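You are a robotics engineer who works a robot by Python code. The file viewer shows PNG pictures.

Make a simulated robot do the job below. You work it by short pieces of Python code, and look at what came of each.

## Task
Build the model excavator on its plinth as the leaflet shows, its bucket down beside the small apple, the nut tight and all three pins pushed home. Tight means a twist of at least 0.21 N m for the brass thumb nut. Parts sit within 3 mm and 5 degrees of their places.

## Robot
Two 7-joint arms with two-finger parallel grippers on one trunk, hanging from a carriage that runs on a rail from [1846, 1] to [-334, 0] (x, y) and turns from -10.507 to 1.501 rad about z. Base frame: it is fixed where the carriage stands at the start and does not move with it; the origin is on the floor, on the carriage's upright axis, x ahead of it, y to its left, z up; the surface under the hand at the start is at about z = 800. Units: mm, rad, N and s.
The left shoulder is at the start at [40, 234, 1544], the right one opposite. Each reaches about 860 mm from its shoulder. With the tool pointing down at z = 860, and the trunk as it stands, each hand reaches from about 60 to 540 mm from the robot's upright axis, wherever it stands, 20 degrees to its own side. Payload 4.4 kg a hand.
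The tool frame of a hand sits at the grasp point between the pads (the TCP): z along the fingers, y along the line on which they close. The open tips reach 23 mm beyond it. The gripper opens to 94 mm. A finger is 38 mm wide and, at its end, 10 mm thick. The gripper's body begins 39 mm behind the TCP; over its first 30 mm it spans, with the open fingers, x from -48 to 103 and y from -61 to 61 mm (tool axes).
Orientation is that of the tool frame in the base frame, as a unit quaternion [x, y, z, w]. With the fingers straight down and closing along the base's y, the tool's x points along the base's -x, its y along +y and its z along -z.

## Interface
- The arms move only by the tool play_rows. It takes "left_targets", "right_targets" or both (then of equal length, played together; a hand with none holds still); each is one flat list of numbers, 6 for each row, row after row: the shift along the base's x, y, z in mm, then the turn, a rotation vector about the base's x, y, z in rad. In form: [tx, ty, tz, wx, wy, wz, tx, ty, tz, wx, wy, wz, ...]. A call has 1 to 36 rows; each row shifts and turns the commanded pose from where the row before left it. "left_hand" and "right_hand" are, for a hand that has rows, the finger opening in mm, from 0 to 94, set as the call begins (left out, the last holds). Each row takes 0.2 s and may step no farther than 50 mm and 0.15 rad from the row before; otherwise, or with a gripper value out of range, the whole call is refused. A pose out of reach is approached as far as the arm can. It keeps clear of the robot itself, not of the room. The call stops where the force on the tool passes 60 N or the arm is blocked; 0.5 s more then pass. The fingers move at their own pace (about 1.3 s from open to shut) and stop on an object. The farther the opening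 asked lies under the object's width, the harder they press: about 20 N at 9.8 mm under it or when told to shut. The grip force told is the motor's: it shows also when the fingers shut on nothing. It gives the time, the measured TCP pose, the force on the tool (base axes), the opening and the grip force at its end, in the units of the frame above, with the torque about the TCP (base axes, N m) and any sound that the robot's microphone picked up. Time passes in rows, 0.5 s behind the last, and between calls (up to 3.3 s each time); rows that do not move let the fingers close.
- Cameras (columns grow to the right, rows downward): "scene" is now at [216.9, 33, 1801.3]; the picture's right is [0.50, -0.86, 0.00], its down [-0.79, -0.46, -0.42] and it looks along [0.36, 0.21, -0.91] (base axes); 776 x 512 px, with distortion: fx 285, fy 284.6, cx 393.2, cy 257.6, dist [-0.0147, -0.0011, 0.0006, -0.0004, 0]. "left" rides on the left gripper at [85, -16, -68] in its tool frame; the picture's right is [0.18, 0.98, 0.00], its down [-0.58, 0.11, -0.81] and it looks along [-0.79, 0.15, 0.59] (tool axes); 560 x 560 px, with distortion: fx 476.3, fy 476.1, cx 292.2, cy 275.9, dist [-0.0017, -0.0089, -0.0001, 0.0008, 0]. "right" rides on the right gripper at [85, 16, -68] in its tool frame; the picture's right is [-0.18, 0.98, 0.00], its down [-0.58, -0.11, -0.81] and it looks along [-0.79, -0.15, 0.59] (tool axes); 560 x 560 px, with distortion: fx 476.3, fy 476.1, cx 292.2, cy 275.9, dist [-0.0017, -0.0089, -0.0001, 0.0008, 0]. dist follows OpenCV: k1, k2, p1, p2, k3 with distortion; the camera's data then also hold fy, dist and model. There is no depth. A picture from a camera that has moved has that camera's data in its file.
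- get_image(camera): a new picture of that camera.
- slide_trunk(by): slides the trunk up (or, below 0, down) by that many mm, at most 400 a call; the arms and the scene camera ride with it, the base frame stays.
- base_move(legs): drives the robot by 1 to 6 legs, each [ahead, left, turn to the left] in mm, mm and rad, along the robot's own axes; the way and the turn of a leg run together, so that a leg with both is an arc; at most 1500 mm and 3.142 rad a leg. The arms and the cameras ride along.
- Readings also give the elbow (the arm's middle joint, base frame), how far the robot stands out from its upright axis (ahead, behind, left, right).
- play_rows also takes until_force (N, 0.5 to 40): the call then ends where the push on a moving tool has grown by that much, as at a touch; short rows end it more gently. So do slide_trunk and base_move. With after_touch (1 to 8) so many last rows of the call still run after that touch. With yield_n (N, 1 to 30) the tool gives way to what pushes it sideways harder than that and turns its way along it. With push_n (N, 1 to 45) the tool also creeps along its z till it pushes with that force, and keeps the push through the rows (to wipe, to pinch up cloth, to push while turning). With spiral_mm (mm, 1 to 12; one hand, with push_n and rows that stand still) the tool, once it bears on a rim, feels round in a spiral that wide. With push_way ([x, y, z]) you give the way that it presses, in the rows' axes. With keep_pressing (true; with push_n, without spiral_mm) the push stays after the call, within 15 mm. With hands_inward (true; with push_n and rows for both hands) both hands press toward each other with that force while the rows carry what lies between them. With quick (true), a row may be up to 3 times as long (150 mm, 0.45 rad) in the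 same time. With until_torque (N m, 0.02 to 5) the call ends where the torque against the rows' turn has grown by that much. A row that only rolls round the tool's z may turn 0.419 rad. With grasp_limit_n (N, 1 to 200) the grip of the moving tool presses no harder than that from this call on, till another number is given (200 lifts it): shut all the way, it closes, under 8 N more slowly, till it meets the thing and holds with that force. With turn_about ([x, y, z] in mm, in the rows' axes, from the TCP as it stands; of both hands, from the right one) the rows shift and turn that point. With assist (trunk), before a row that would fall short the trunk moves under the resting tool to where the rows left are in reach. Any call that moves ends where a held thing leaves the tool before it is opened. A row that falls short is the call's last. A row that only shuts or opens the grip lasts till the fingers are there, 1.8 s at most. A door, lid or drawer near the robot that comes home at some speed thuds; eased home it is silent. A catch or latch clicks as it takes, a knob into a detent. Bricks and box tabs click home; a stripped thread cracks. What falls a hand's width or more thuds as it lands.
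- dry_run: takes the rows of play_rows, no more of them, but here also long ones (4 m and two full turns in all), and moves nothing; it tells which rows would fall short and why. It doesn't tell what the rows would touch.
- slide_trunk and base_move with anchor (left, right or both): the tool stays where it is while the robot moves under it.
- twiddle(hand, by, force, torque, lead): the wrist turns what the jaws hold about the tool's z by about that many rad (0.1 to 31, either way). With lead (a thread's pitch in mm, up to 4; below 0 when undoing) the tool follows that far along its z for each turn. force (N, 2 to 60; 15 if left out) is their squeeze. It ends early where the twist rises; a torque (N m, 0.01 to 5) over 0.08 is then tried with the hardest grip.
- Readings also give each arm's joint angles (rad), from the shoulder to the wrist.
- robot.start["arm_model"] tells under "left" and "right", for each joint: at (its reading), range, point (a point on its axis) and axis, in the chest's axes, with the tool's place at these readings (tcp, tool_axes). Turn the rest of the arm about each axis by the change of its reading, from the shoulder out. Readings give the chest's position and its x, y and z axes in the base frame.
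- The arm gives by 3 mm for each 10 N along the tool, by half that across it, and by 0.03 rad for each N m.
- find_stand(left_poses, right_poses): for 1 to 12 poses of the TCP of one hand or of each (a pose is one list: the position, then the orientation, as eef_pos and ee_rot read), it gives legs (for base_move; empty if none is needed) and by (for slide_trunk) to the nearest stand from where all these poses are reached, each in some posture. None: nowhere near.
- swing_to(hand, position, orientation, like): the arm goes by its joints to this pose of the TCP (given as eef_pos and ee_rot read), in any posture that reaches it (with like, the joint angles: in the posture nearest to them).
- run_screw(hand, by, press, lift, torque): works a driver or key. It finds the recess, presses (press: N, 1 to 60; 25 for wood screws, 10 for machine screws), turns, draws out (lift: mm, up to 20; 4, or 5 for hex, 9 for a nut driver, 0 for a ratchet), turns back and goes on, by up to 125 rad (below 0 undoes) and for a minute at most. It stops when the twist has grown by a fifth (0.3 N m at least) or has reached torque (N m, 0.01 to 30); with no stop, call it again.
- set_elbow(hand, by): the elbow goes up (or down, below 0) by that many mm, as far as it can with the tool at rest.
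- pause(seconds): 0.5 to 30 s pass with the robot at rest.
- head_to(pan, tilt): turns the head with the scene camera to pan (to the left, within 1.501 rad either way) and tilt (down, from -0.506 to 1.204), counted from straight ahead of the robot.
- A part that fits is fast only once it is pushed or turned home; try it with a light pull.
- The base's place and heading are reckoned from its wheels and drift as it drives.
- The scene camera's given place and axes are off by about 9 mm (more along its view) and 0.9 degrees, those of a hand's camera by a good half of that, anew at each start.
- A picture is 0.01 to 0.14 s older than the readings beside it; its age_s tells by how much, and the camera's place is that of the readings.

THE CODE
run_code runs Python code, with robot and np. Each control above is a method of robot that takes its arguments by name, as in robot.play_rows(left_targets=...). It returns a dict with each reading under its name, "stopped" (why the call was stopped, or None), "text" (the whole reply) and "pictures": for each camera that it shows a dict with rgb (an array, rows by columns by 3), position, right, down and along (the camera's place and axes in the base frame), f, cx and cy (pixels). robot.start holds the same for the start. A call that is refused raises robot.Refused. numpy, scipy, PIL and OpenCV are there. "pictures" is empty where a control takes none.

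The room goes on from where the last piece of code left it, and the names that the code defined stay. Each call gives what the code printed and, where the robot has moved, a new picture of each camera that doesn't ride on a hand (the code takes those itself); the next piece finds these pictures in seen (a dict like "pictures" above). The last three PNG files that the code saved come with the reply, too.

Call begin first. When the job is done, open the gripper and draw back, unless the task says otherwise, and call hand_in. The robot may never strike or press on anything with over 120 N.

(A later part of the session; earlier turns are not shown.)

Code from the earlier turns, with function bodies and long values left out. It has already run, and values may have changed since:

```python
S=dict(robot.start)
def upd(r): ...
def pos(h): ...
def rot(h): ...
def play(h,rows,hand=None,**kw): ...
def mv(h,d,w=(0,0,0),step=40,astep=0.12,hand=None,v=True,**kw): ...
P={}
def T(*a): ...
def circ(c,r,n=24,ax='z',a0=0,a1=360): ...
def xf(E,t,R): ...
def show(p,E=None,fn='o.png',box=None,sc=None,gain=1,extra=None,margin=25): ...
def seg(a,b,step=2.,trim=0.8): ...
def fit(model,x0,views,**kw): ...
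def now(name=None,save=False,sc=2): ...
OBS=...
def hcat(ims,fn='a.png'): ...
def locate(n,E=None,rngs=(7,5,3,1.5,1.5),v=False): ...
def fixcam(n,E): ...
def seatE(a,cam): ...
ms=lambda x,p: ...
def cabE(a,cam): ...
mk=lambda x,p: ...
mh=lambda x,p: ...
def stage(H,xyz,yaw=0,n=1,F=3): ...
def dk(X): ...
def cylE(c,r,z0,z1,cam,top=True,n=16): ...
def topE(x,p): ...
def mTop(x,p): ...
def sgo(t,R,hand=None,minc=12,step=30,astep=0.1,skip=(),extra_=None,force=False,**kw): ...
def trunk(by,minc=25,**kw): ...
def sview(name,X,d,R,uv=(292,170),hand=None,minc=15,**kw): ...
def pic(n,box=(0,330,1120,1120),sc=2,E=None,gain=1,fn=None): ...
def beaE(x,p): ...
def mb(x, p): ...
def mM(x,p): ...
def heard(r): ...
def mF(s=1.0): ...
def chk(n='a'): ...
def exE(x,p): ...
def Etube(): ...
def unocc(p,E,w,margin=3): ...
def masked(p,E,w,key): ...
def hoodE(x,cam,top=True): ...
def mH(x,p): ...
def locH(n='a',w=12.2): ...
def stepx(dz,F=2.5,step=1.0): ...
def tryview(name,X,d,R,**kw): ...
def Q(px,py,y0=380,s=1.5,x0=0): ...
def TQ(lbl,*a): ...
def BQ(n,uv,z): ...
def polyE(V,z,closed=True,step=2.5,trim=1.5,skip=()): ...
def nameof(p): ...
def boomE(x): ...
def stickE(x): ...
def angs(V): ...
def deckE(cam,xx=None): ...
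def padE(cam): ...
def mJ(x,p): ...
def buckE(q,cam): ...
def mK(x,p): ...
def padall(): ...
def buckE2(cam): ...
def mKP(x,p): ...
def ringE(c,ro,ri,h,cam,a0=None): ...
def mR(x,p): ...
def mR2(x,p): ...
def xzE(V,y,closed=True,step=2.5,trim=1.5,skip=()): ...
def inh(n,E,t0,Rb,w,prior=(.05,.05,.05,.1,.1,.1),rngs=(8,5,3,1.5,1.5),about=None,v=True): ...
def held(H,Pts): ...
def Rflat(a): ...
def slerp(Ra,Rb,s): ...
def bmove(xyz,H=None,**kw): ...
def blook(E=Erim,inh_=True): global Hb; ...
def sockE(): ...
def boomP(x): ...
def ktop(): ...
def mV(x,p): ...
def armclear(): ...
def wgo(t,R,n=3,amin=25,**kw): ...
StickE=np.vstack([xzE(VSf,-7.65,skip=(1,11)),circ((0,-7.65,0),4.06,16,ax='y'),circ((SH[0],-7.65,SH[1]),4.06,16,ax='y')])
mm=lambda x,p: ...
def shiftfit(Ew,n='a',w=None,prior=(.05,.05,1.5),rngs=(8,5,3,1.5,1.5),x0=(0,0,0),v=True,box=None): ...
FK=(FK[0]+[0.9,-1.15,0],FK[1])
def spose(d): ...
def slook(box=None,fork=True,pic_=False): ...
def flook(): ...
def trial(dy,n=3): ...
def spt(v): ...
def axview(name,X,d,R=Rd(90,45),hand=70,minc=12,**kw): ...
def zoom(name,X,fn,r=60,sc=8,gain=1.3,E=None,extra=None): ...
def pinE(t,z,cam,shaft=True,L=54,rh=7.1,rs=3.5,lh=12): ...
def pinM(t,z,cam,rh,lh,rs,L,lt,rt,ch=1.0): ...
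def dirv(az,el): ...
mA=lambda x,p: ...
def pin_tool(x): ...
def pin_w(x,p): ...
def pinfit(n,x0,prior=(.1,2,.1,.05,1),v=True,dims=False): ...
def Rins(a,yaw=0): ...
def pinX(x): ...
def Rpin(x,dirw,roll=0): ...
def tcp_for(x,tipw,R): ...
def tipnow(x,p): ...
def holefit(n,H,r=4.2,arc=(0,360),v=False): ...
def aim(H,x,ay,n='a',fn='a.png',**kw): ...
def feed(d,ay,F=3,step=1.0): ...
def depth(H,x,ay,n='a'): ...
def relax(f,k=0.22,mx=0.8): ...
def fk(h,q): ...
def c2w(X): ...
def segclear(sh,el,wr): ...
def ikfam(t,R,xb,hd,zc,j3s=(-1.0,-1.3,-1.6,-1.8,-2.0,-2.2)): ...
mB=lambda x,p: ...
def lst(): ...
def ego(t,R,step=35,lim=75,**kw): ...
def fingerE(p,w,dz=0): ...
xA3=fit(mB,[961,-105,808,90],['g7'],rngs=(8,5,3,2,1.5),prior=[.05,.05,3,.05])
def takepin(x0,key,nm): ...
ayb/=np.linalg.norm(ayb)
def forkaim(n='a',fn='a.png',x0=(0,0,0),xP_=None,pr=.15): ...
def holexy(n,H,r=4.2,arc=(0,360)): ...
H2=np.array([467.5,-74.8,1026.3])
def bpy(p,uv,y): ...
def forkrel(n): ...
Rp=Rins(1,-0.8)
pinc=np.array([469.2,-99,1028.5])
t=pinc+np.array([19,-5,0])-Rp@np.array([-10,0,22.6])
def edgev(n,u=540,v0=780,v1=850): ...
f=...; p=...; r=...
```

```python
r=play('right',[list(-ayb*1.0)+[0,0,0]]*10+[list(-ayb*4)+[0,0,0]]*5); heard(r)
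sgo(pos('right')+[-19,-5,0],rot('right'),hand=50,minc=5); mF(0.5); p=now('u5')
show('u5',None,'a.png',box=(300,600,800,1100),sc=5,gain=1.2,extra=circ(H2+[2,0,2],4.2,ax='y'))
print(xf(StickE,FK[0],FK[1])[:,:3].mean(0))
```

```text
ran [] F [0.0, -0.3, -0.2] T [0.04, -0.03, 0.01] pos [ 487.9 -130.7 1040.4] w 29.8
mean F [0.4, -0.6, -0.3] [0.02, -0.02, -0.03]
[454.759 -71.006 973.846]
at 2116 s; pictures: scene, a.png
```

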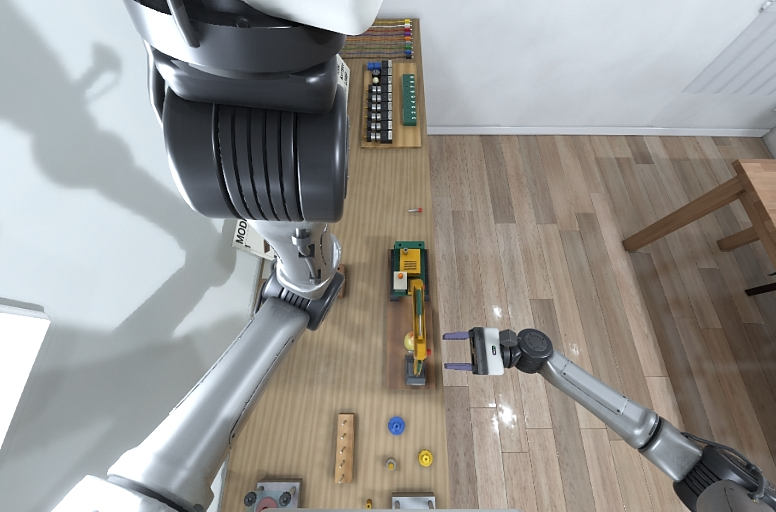

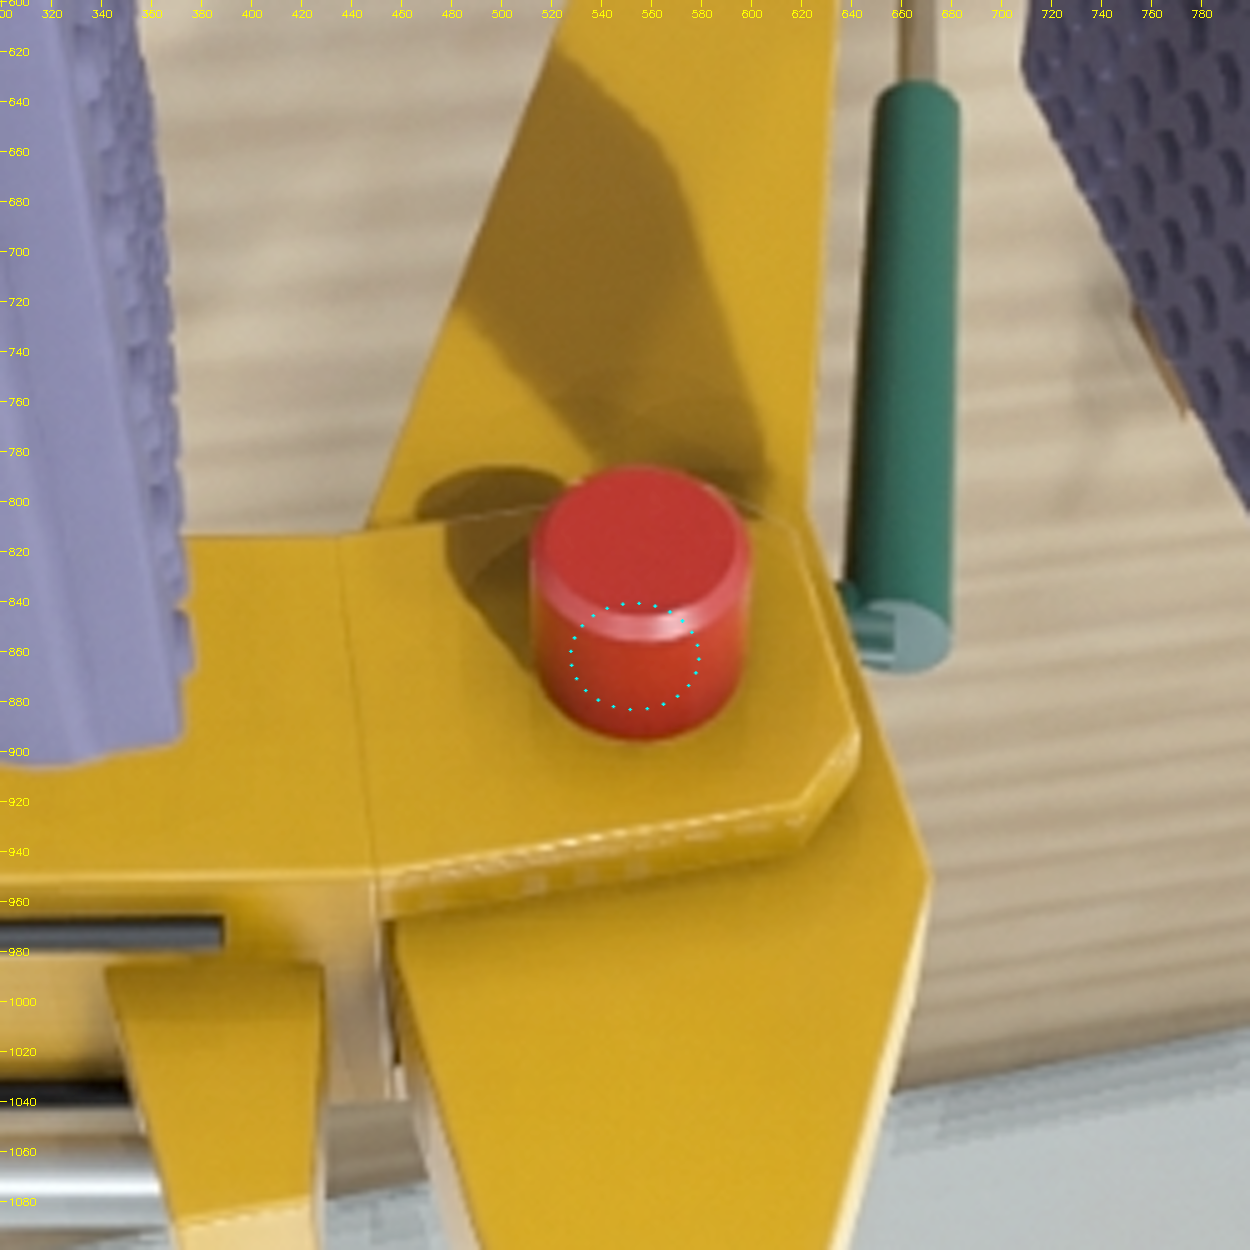

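```python
OBS['pin2']=[461,477,-88,-36,1036,1020]; OBS['pin1']=[645,662,-95,-80,905]
sgo([467,-250,1000],Rins(9),hand=30,minc=5)
r=upd(robot.base_move(legs=[[500,0,0]])); print(r['stopped'],S['robot x, y, heading'],pos('right'))
sgo([961,-150,865],Rins(9)); mF(0.5); p=now('g15')
show('g15',mB(xA3,p),'b.png',box=(200,500,900,1000),sc=3); print(armclear())
xP=takepin(xA3+[0.5,1.2,0,0],'pinA','g15')
```

```text
None [706.6, 1.3, -0.003] [ 973.6 -248.9  999.5]
mean F [0.1, 0.3, -1.1] [0.0, -0.01, 0.0]
((135.4, 'table'), [761.0, -430.0, 1119.0])
fit [ 961.289 -106.599  807.954   90.101] n 56 inl 0.95 med 0.16 
mean F [-0.2, -0.1, -0.3] [0.02, 0.01, -0.01]
fit [ 961.053 -107.279  807.894   90.11 ] n 54 inl 0.80 med 0.15 
[  1.994  -0.782 -20.976]
   ran [] F [0.3, -0.7, 0.3] T [0.0, -0.01, 0.03] pos [ 961.9 -116.   828.5] w 29.7
   stop [] F [0.5, 0.2, 0.9] T [-0.01, -0.01, 0.03] pos [ 960.8 -115.5  822.8] w 29.7
[ 959.883 -116.696  823.431] [-13.839   1.203  11.768]
   ran [] F [-0.1, -0.7, 0.4] T [0.02, 0.0, 0.01] pos [ 960.2 -116.3  822.7] w 12.6
20.1
   ran [] F [1.0, -0.5, 0.4] T [-0.03, 0.01, 0.01] pos [ 960.  -115.7  876.5] w 12.6
mean F [0.9, -0.1, -0.4] [-0.01, 0.02, 0.0]
fit [-15.513   0.573  14.689   5.929   0.54 ] n 18 inl 0.72 med 0.41
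at 2136 s; pictures: scene, b.png, a.png
```

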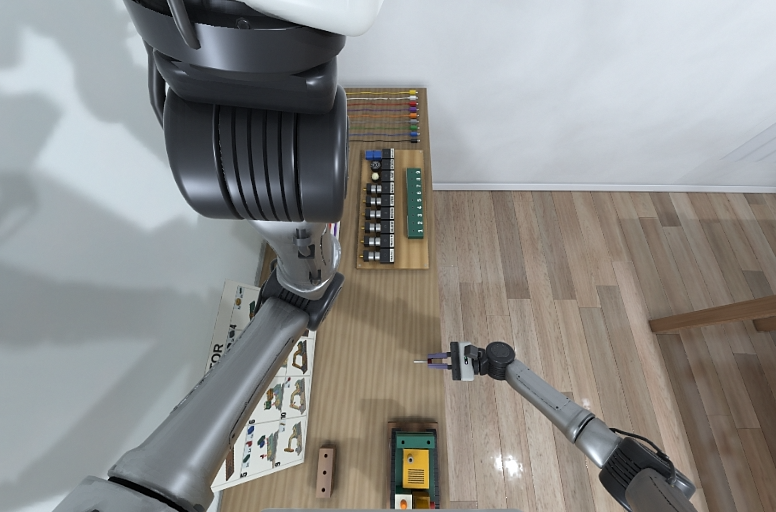

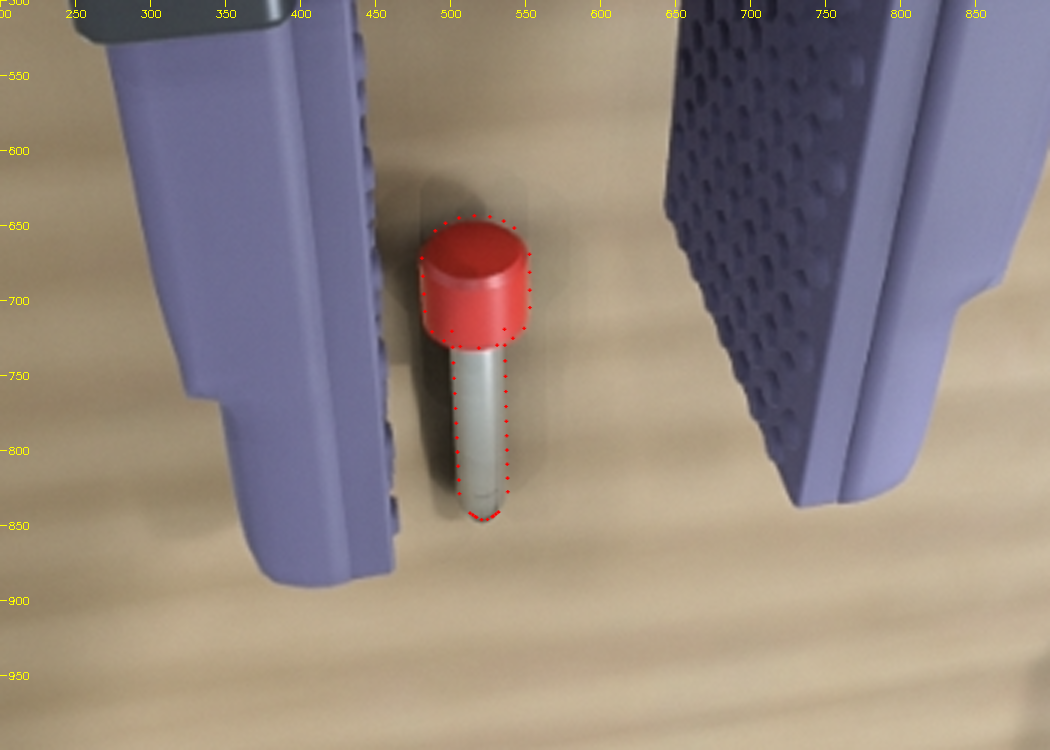

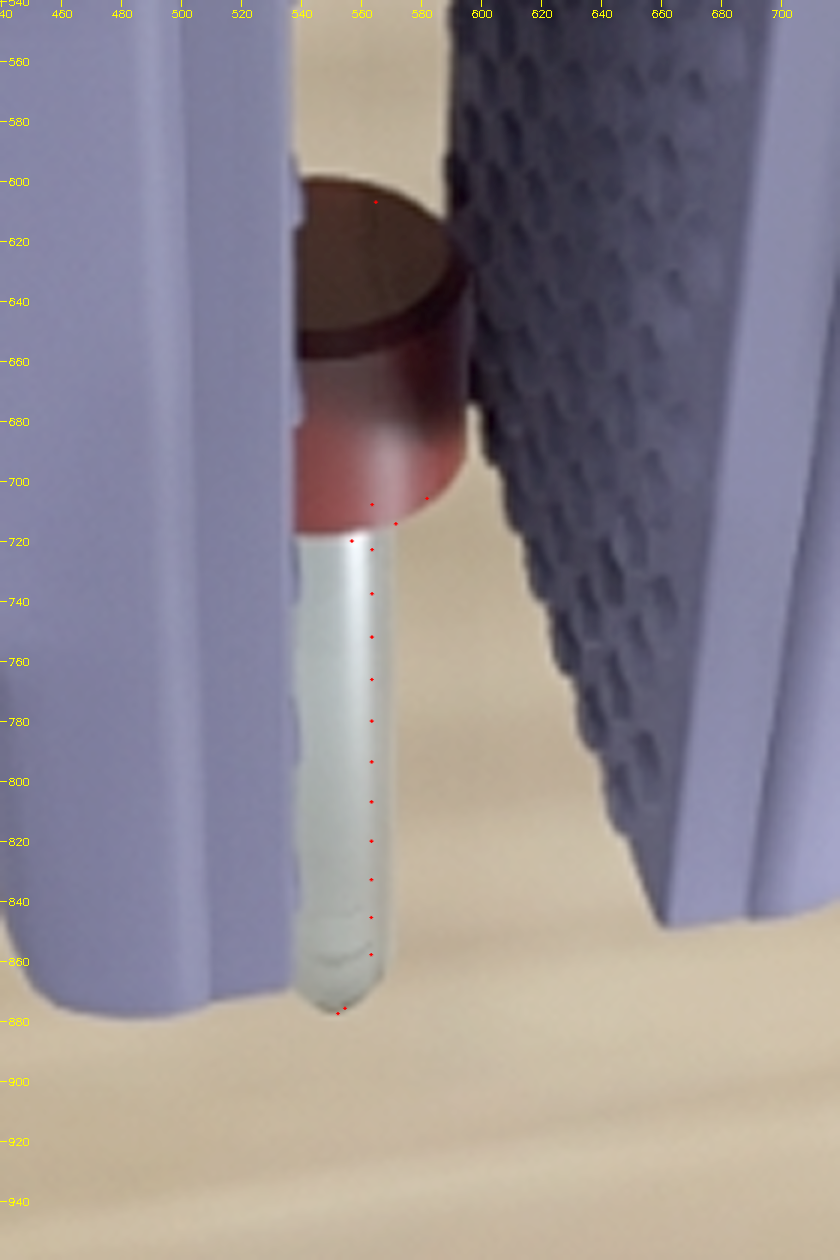

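```python
xP=np.array([-13.9,0,12.6,4.3,-0.6])
sgo([960,-250,960],Rins(5),extra_=pinX(xP))
r=upd(robot.base_move(legs=[[-525,0,0]])); print(r['stopped'],S['robot x, y, heading'],pos('right'))
ayk=np.array([0.008,1,0]); H3=np.array([431.7,-80.3,893.4]); R3=Rpin(xP,ayk)
for n,o in(('v1',[0,-45,25]),('v2',[-22,-18,22]),('v3',[0,-16,-18]),('v4',[0,-16,0])):
    sgo(tcp_for(xP,H3+o,R3),R3,extra_=pinX(xP),minc=5,step=10,until_force=3); mF(0.5); now(n)
    print(n,holexy(n,H3).round(2))
print(armclear())
xP,E=pinfit('v4',xP,prior=(1,2,.3,1,.3))
show('v4',E,'a.png',box=(300,560,800,1120),sc=4,gain=1.2,extra=circ(H3,4.2,ax='y'))
show('v3',None,'b.png',box=(300,700,800,1120),sc=5,gain=1.5,extra=circ(H3,4.2,ax='y'))
```

```text
None [186.0, -3.0, 0.01] [ 439.9 -248.   959.7]
mean F [0.7, 0.4, 0.5] [0.02, 0.0, -0.02]
v1 [433.17 -80.65 893.4 ]
mean F [0.4, 0.2, 0.1] [0.05, 0.0, -0.03]
v2 [432.65 -83.22 893.4 ]
mean F [0.1, 0.3, -0.4] [0.0, 0.03, 0.0]
v3 [432.71 -81.89 893.4 ]
mean F [-0.1, 0.3, -0.1] [-0.01, -0.02, 0.0]
v4 [432.39 -81.79 893.4 ]
((156.8, 'table'), [221.0, -452.0, 1137.0])
fit [-13.853  -0.012  12.533   4.6    -0.298] n 18 inl 0.89 med 0.07
at 2154 s; pictures: scene, a.png, b.png
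```

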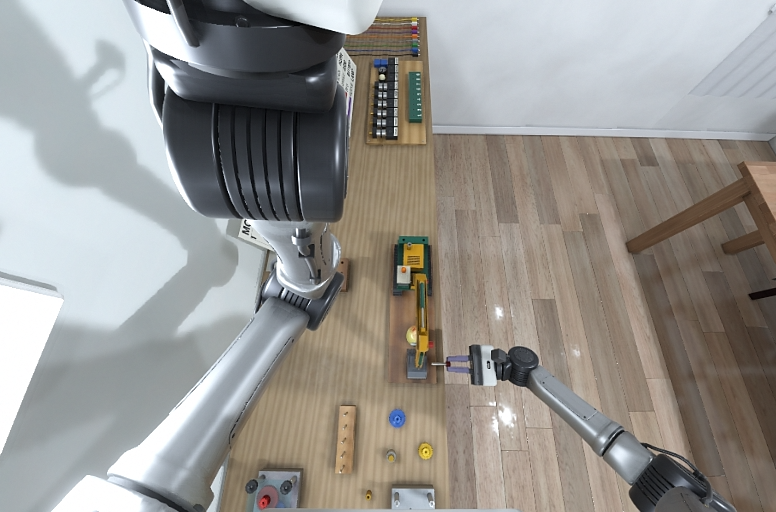

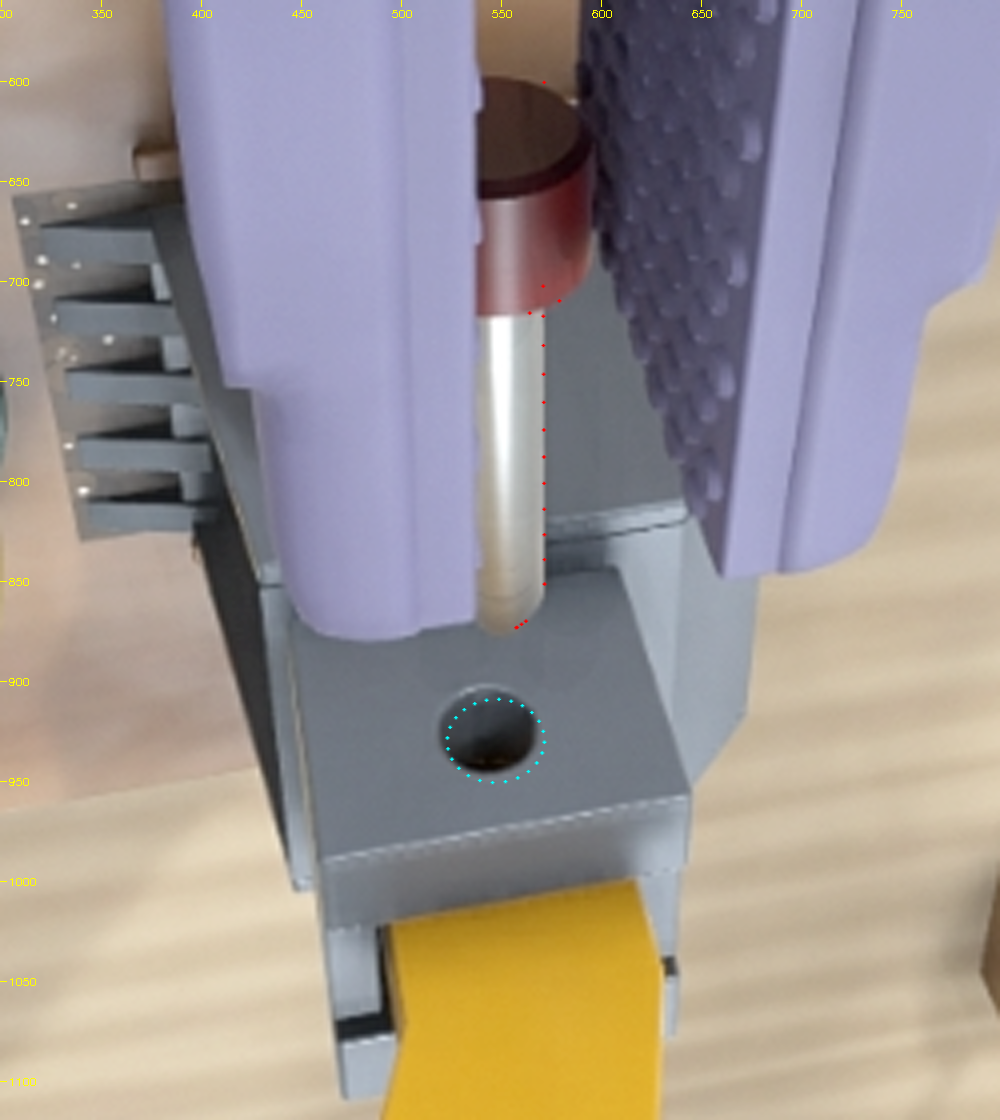

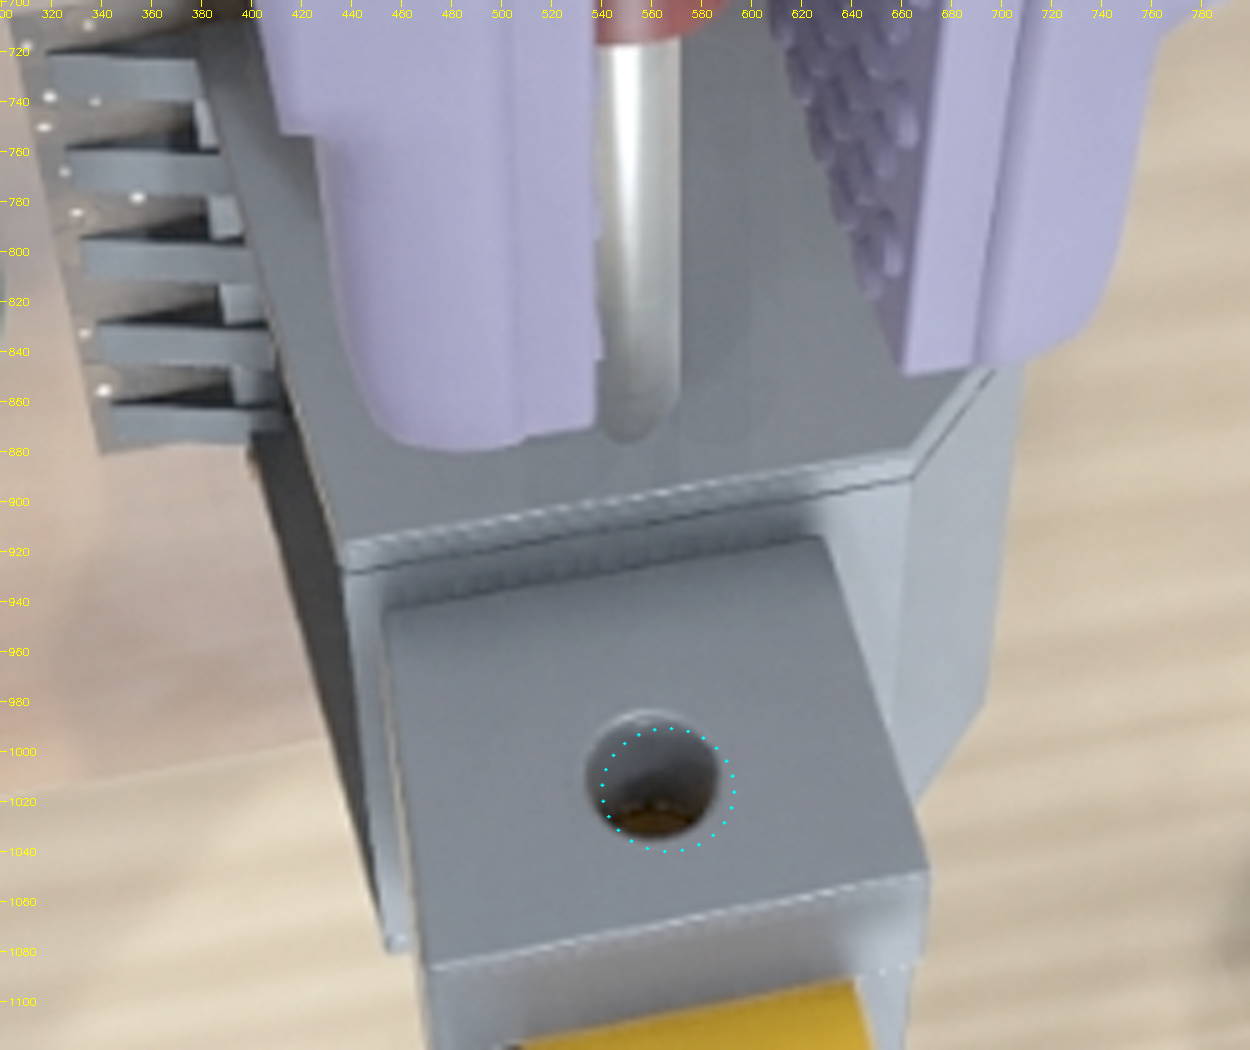

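```python
E0=circ(H3,4.2,n=32,ax='y'); d=fit(lambda x,p:E0+np.array([x[0],0,x[1],0,0,0]),[0,0],['h2'],rngs=(5,3,2,1.5),prior=[.05,.05]); print('h2',H3+[d[0],0,d[1]])
H3=np.array([432.7,-81.6,893.3]); R3=Rpin(xP,ayk)
sgo(tcp_for(xP,H3-ayk*9,R3),R3,extra_=pinX(xP),minc=1,step=4,until_force=3); mF(0.5)
s,lat=aim(H3,xP,ayk,arc=(-20,200),fn=None)
r=mv('right',lat+ayk*(s-3),step=2,until_force=3,v=False); heard(r); mF(0.5); s,lat=aim(H3,xP,ayk,arc=(0,180))
```

```text
fit [ 1.868 -0.572] n 32 inl 0.50 med 0.59 
h2 [433.568 -80.3   892.828]
mean F [-0.1, -0.6, -0.2] [-0.01, 0.03, 0.03]
  hole [432.32 -81.6  893.63] ahead 8.3 lateral [-1.16  0.01  0.43] dir err [ 0.2 -0.  -0. ]
   ran [] F [-0.5, -1.3, 0.0] T [0.01, -0.02, 0.0] pos [ 433.1 -145.4  908.3] w 12.6
mean F [-0.5, 0.0, -0.3] [0.0, 0.04, 0.01]
  hole [433.22 -81.6  892.64] ahead 3.2 lateral [-1.07  0.01 -0.85] dir err [ 0.3 -0.  -0. ]
at 2158 s; pictures: scene, a.png
```

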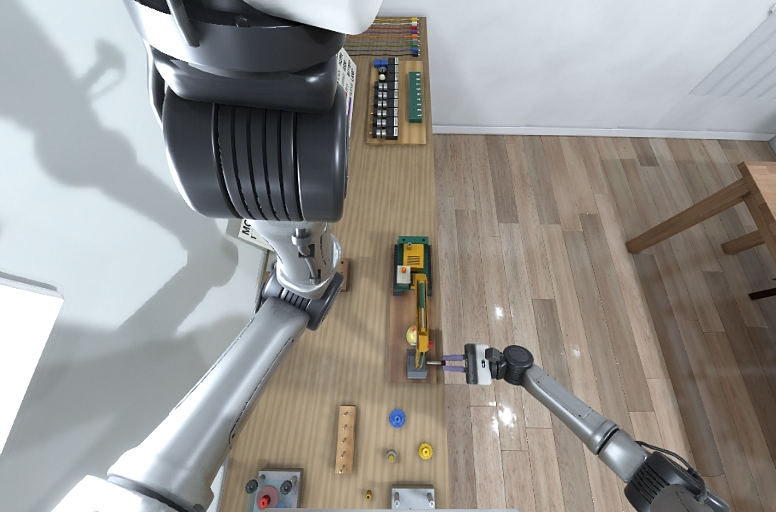

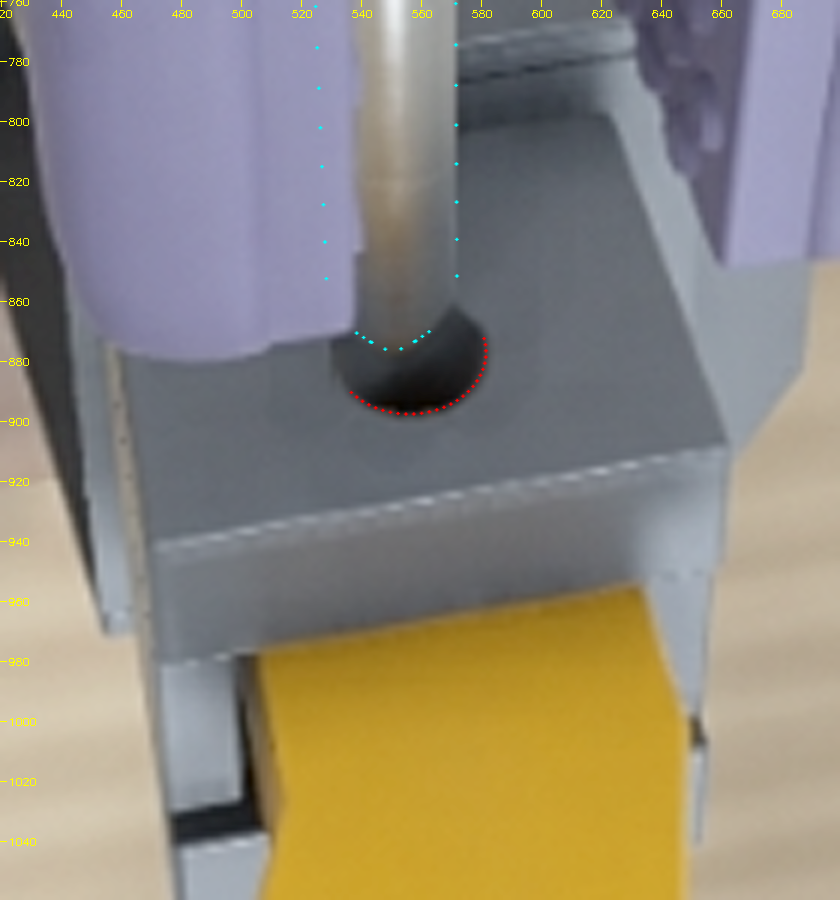

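```python
r=play('right',[[-0.45,0.3,-0.25,0,0,0]]*2); mF(0.5); s,lat=aim(H3,xP,ayk,arc=(0,180),fn=None)
if abs(lat[0])>0.6: r=play('right',[[lat[0]*0.3,0.2,0,0,0,0]]*2); mF(0.5); s,lat=aim(H3,xP,ayk,arc=(0,180),fn=None)
r=feed(s+5,ayk,F=2.5,step=0.8); f=mF(0.8); s,lat=aim(H3,xP,ayk,arc=(20,150)); P['w0']=P['a']
```

```text
mean F [-0.2, 0.0, -0.9] [-0.02, 0.02, 0.02]
  hole [433.2 -81.6 893.9] ahead 2.6 lateral [ 0.08 -0.    0.67] dir err [ 0.3 -0.   0. ]
   ran [] F [0.3, 0.1, 0.1] T [0.01, 0.04, -0.01] pos [ 431.4 -136.6  907.1] w 12.6
mean F [-0.4, 0.6, 1.2] [-0.04, -0.01, 0.01]
  hole [432.95 -81.6  893.94] ahead -5.5 lateral [ 0.19 -0.    1.18] dir err [ 0.4 -0.   0.1]
at 2163 s; pictures: scene, a.png
```

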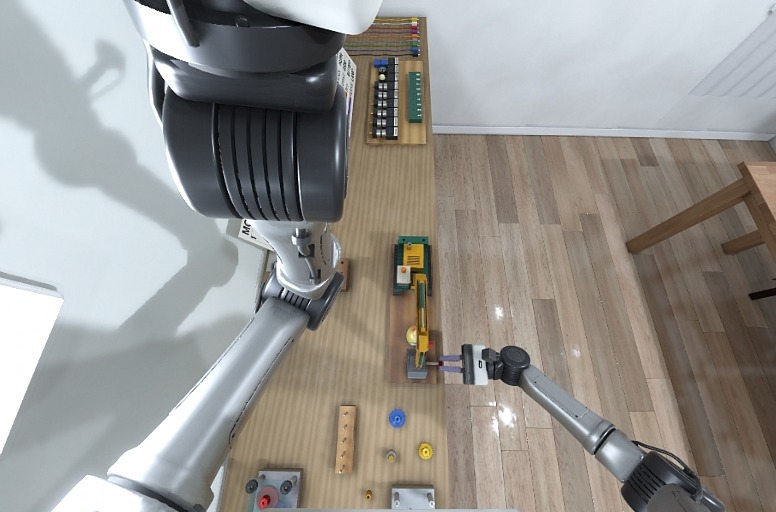

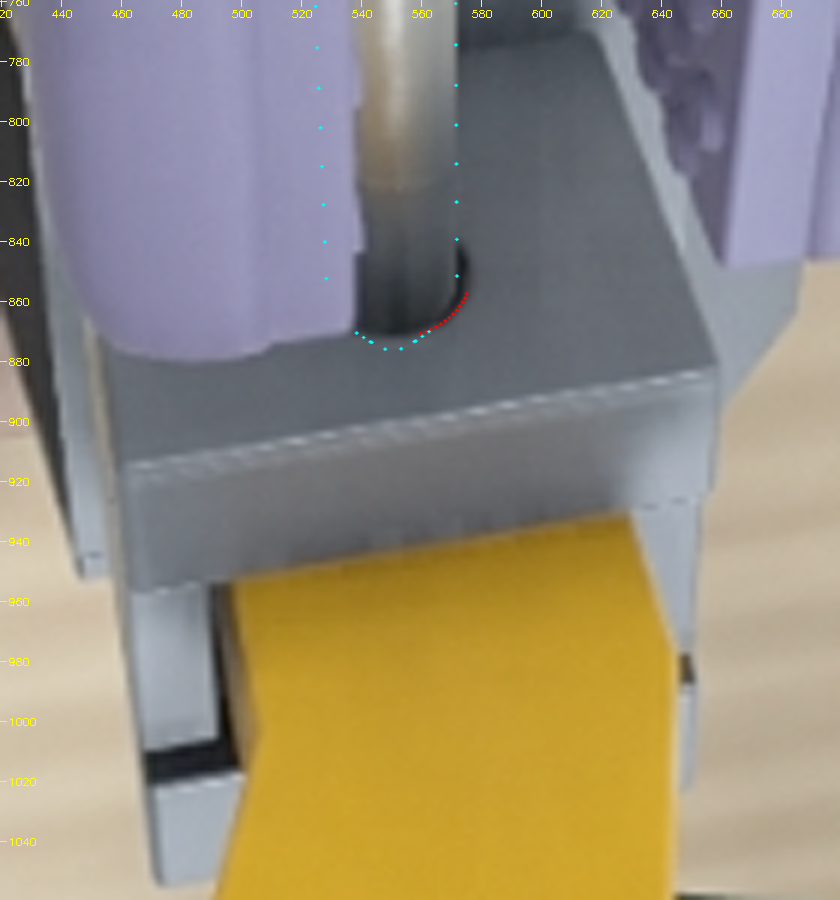

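```python
def buckshift(n):
    p=P[n]; Ew=xf(np.vstack([seg((-15.84,-18.3,9.76),(15.84,-18.3,9.76)),seg((-15.84,-18.3,9.76),(-15.84,-18.3,-8)),seg((-15.84,-18.3,9.76),(-15.84,-8,9.76))]),H3+[0,18.3,0],FK[1])
    d,E=shiftfit(Ew,n=n,prior=(.05,.05,3),rngs=(6,4,2,1.5),v=False); print('  bucket shift',d.round(2),len(E)); return E
buckshift('v4'); buckshift('w0')
play('right',[[0,0,0.25,0,0,0]]*2)
for i in range(3):
    r=feed(6,ayk,F=2.5,step=0.8); f=mF(0.8); d=depth(H3,xP,ayk); E=buckshift('a')
    if r['stopped'] or abs(f).max()>1.8: break
show('a',E,'a.png',box=(400,660,720,1000),sc=6,gain=1.3)
```

```text
bucket shift [ 0.35 -0.81 -0.  ] 30
  bucket shift [ 0.79  0.05 -0.  ] 22
   ran [] F [-0.3, -0.2, -1.0] T [0.02, 0.0, -0.02] pos [ 431.2 -130.7  906.6] w 12.6
mean F [0.0, -0.6, -0.1] [0.0, -0.05, -0.01]
  depth 10.7 lat [ 0.5 -0.   1. ]
  bucket shift [ 0.66 -0.65 -0.  ] 9
   ran [] F [-0.3, 0.2, -0.3] T [-0.03, 0.01, -0.01] pos [ 431.3 -126.3  908.5] w 12.6
mean F [0.5, 0.2, 0.0] [-0.02, -0.02, -0.03]
  depth 16.4 lat [ 0.4 -0.  -0.3]
  bucket shift [0.   0.37 0.  ] 5
   ran [] F [-0.4, 0.5, -1.0] T [0.02, -0.01, 0.02] pos [ 430.2 -118.8  907.1] w 12.6
mean F [0.1, 0.6, -0.8] [0.0, 0.0, 0.03]
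  depth 23.8 lat [ 1.4 -0.   0. ]
  bucket shift [0.01 0.84 0.  ] 4
at 2173 s; pictures: scene, a.png
```

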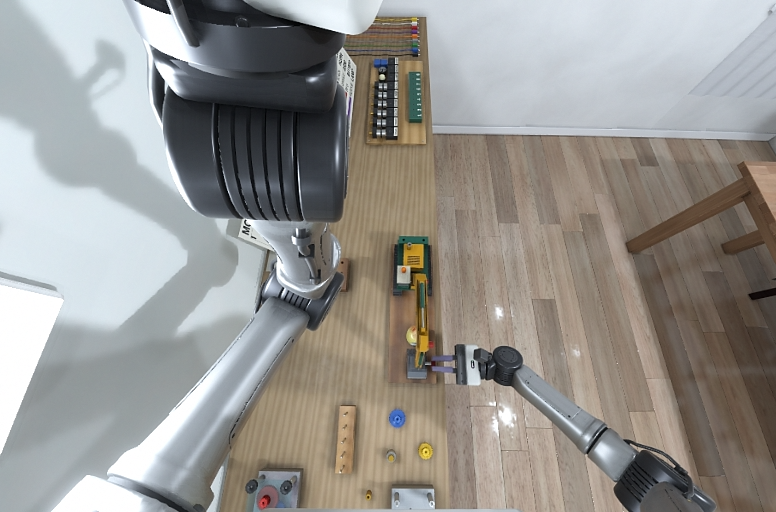

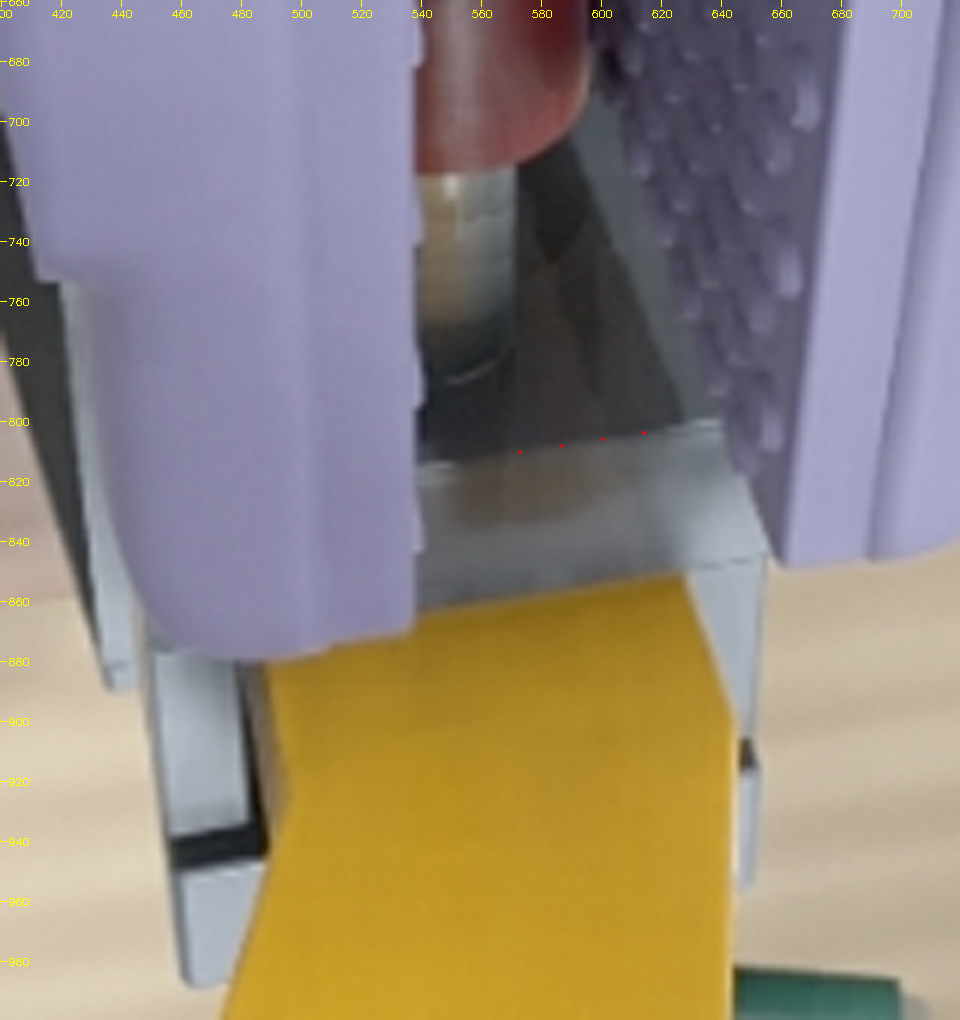

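```python
r=play('right',[[0.2,0,0,0,0,0]]*2); r=play('right',[[0]*6]*4,hand=30); heard(r)
r=play('right',[list(-ayk*3.5)+[0,0,0]]*5); heard(r); mF(0.5); now('w1'); E=buckshift('w1')
show('w1',E,'a.png',box=(350,600,750,1000),sc=5,gain=1.3)
Rp=Rins(1,-0.5); pinc=np.array([432.4,-107.3,893.0])
t=pinc+np.array([19,-4,0])-Rp@np.array([-10,0,22.6]); sgo(t,Rp,minc=5,step=5,until_force=3); mF(0.5); now('w2'); buckshift('w2')
r=feed(11,ayk,F=2.5,step=1.0); f=mF(0.8); p=now('w3'); print(p['tp']); E=buckshift('w3')
show('w3',E,'b.png',box=(480,600,850,970),sc=5,gain=1.4)
```

```text
ran [] F [0.0, 0.3, 0.6] T [-0.01, -0.01, 0.0] pos [ 431.6 -118.8  908.2] w 30.0
   ran [] F [-0.2, 0.3, -0.3] T [-0.01, -0.01, 0.02] pos [ 430.9 -136.6  906.7] w 30.0
mean F [0.4, 0.2, -0.4] [-0.01, -0.02, 0.0]
  bucket shift [ 1.05 -0.37 -0.  ] 30
mean F [-0.3, 0.5, 0.4] [-0.01, -0.03, -0.03]
  bucket shift [ 1.06 -0.95 -0.  ] 16
   ran [] F [0.0, -2.1, 1.4] T [0.02, -0.01, 0.03] pos [ 449.9 -124.6  903. ] w 29.6
mean F [0.2, -1.7, 1.7] [0.0, 0.01, -0.01]
[ 449.901 -124.69   904.152]
  bucket shift [-0.03 -3.15 -0.  ] 9
at 2183 s; pictures: scene, a.png, b.png
```

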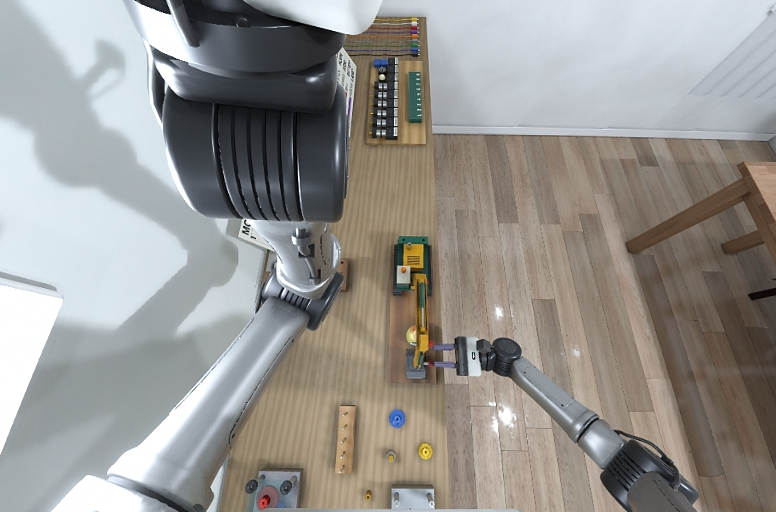

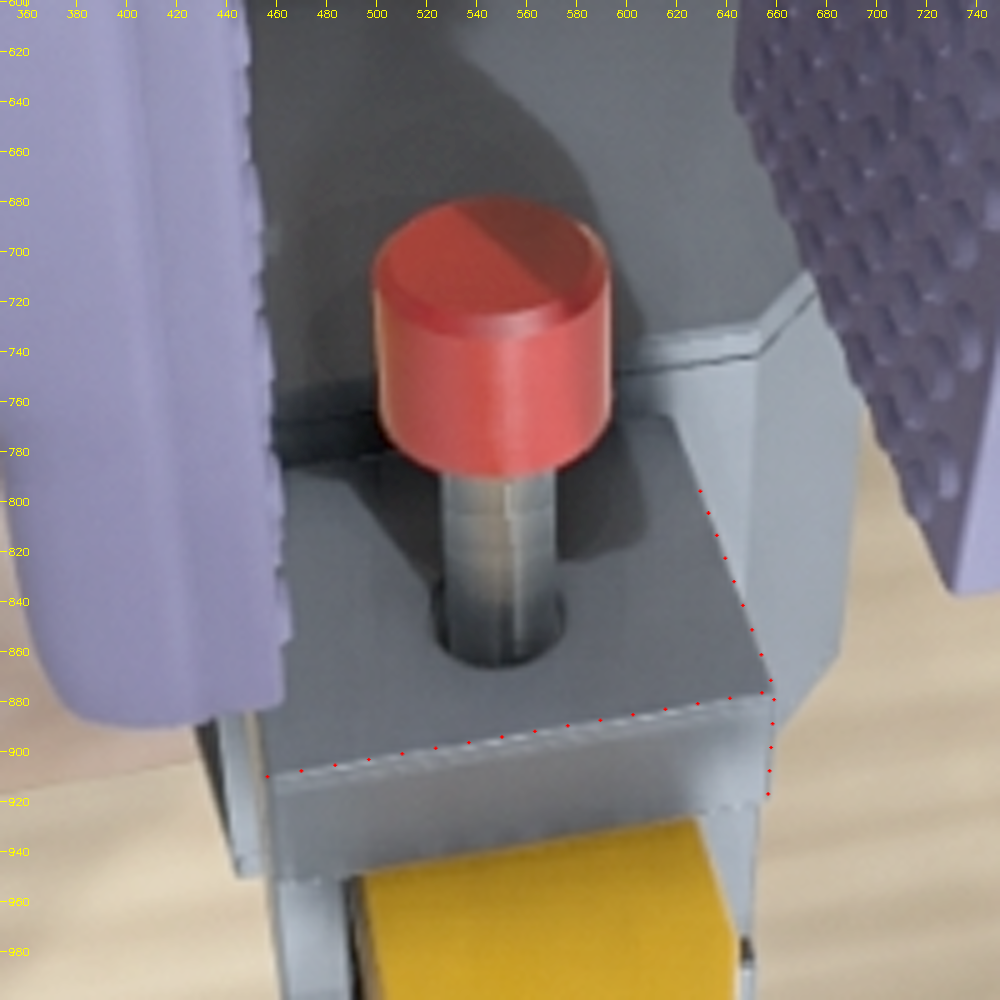

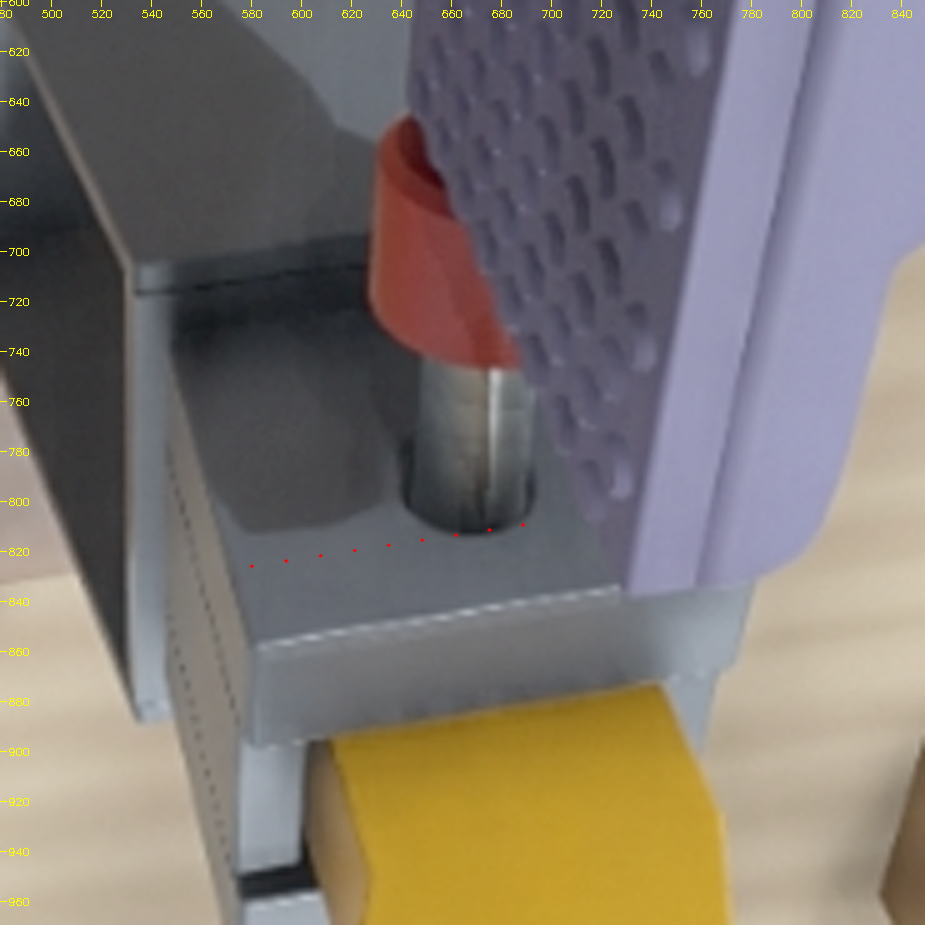

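```python
r=play('right',[list(-ayk*1.0)+[0,0,0]]*8); heard(r); mF(0.5); now('w4'); E=buckshift('w4')
show('w4',E,'a.png',box=(480,600,850,970),sc=5,gain=1.4)
sgo(pos('right')+[-19,-5,0],rot('right'),hand=70,minc=5); mF(0.5); p=now('w5'); E=buckshift('w5')
show('w5',E,'b.png',box=(150,450,850,1100),sc=4,gain=1.3)
```

```text
ran [] F [0.0, 0.3, 0.1] T [0.02, 0.04, 0.02] pos [ 451.3 -130.1  903.5] w 30.0
mean F [0.5, 0.2, -0.1] [-0.01, 0.0, -0.02]
  bucket shift [1.03 1.1  0.  ] 13
mean F [0.2, 0.0, 0.6] [0.0, -0.02, 0.02]
  bucket shift [0.89 0.93 0.  ] 30
at 2188 s; pictures: scene, a.png, b.png
```

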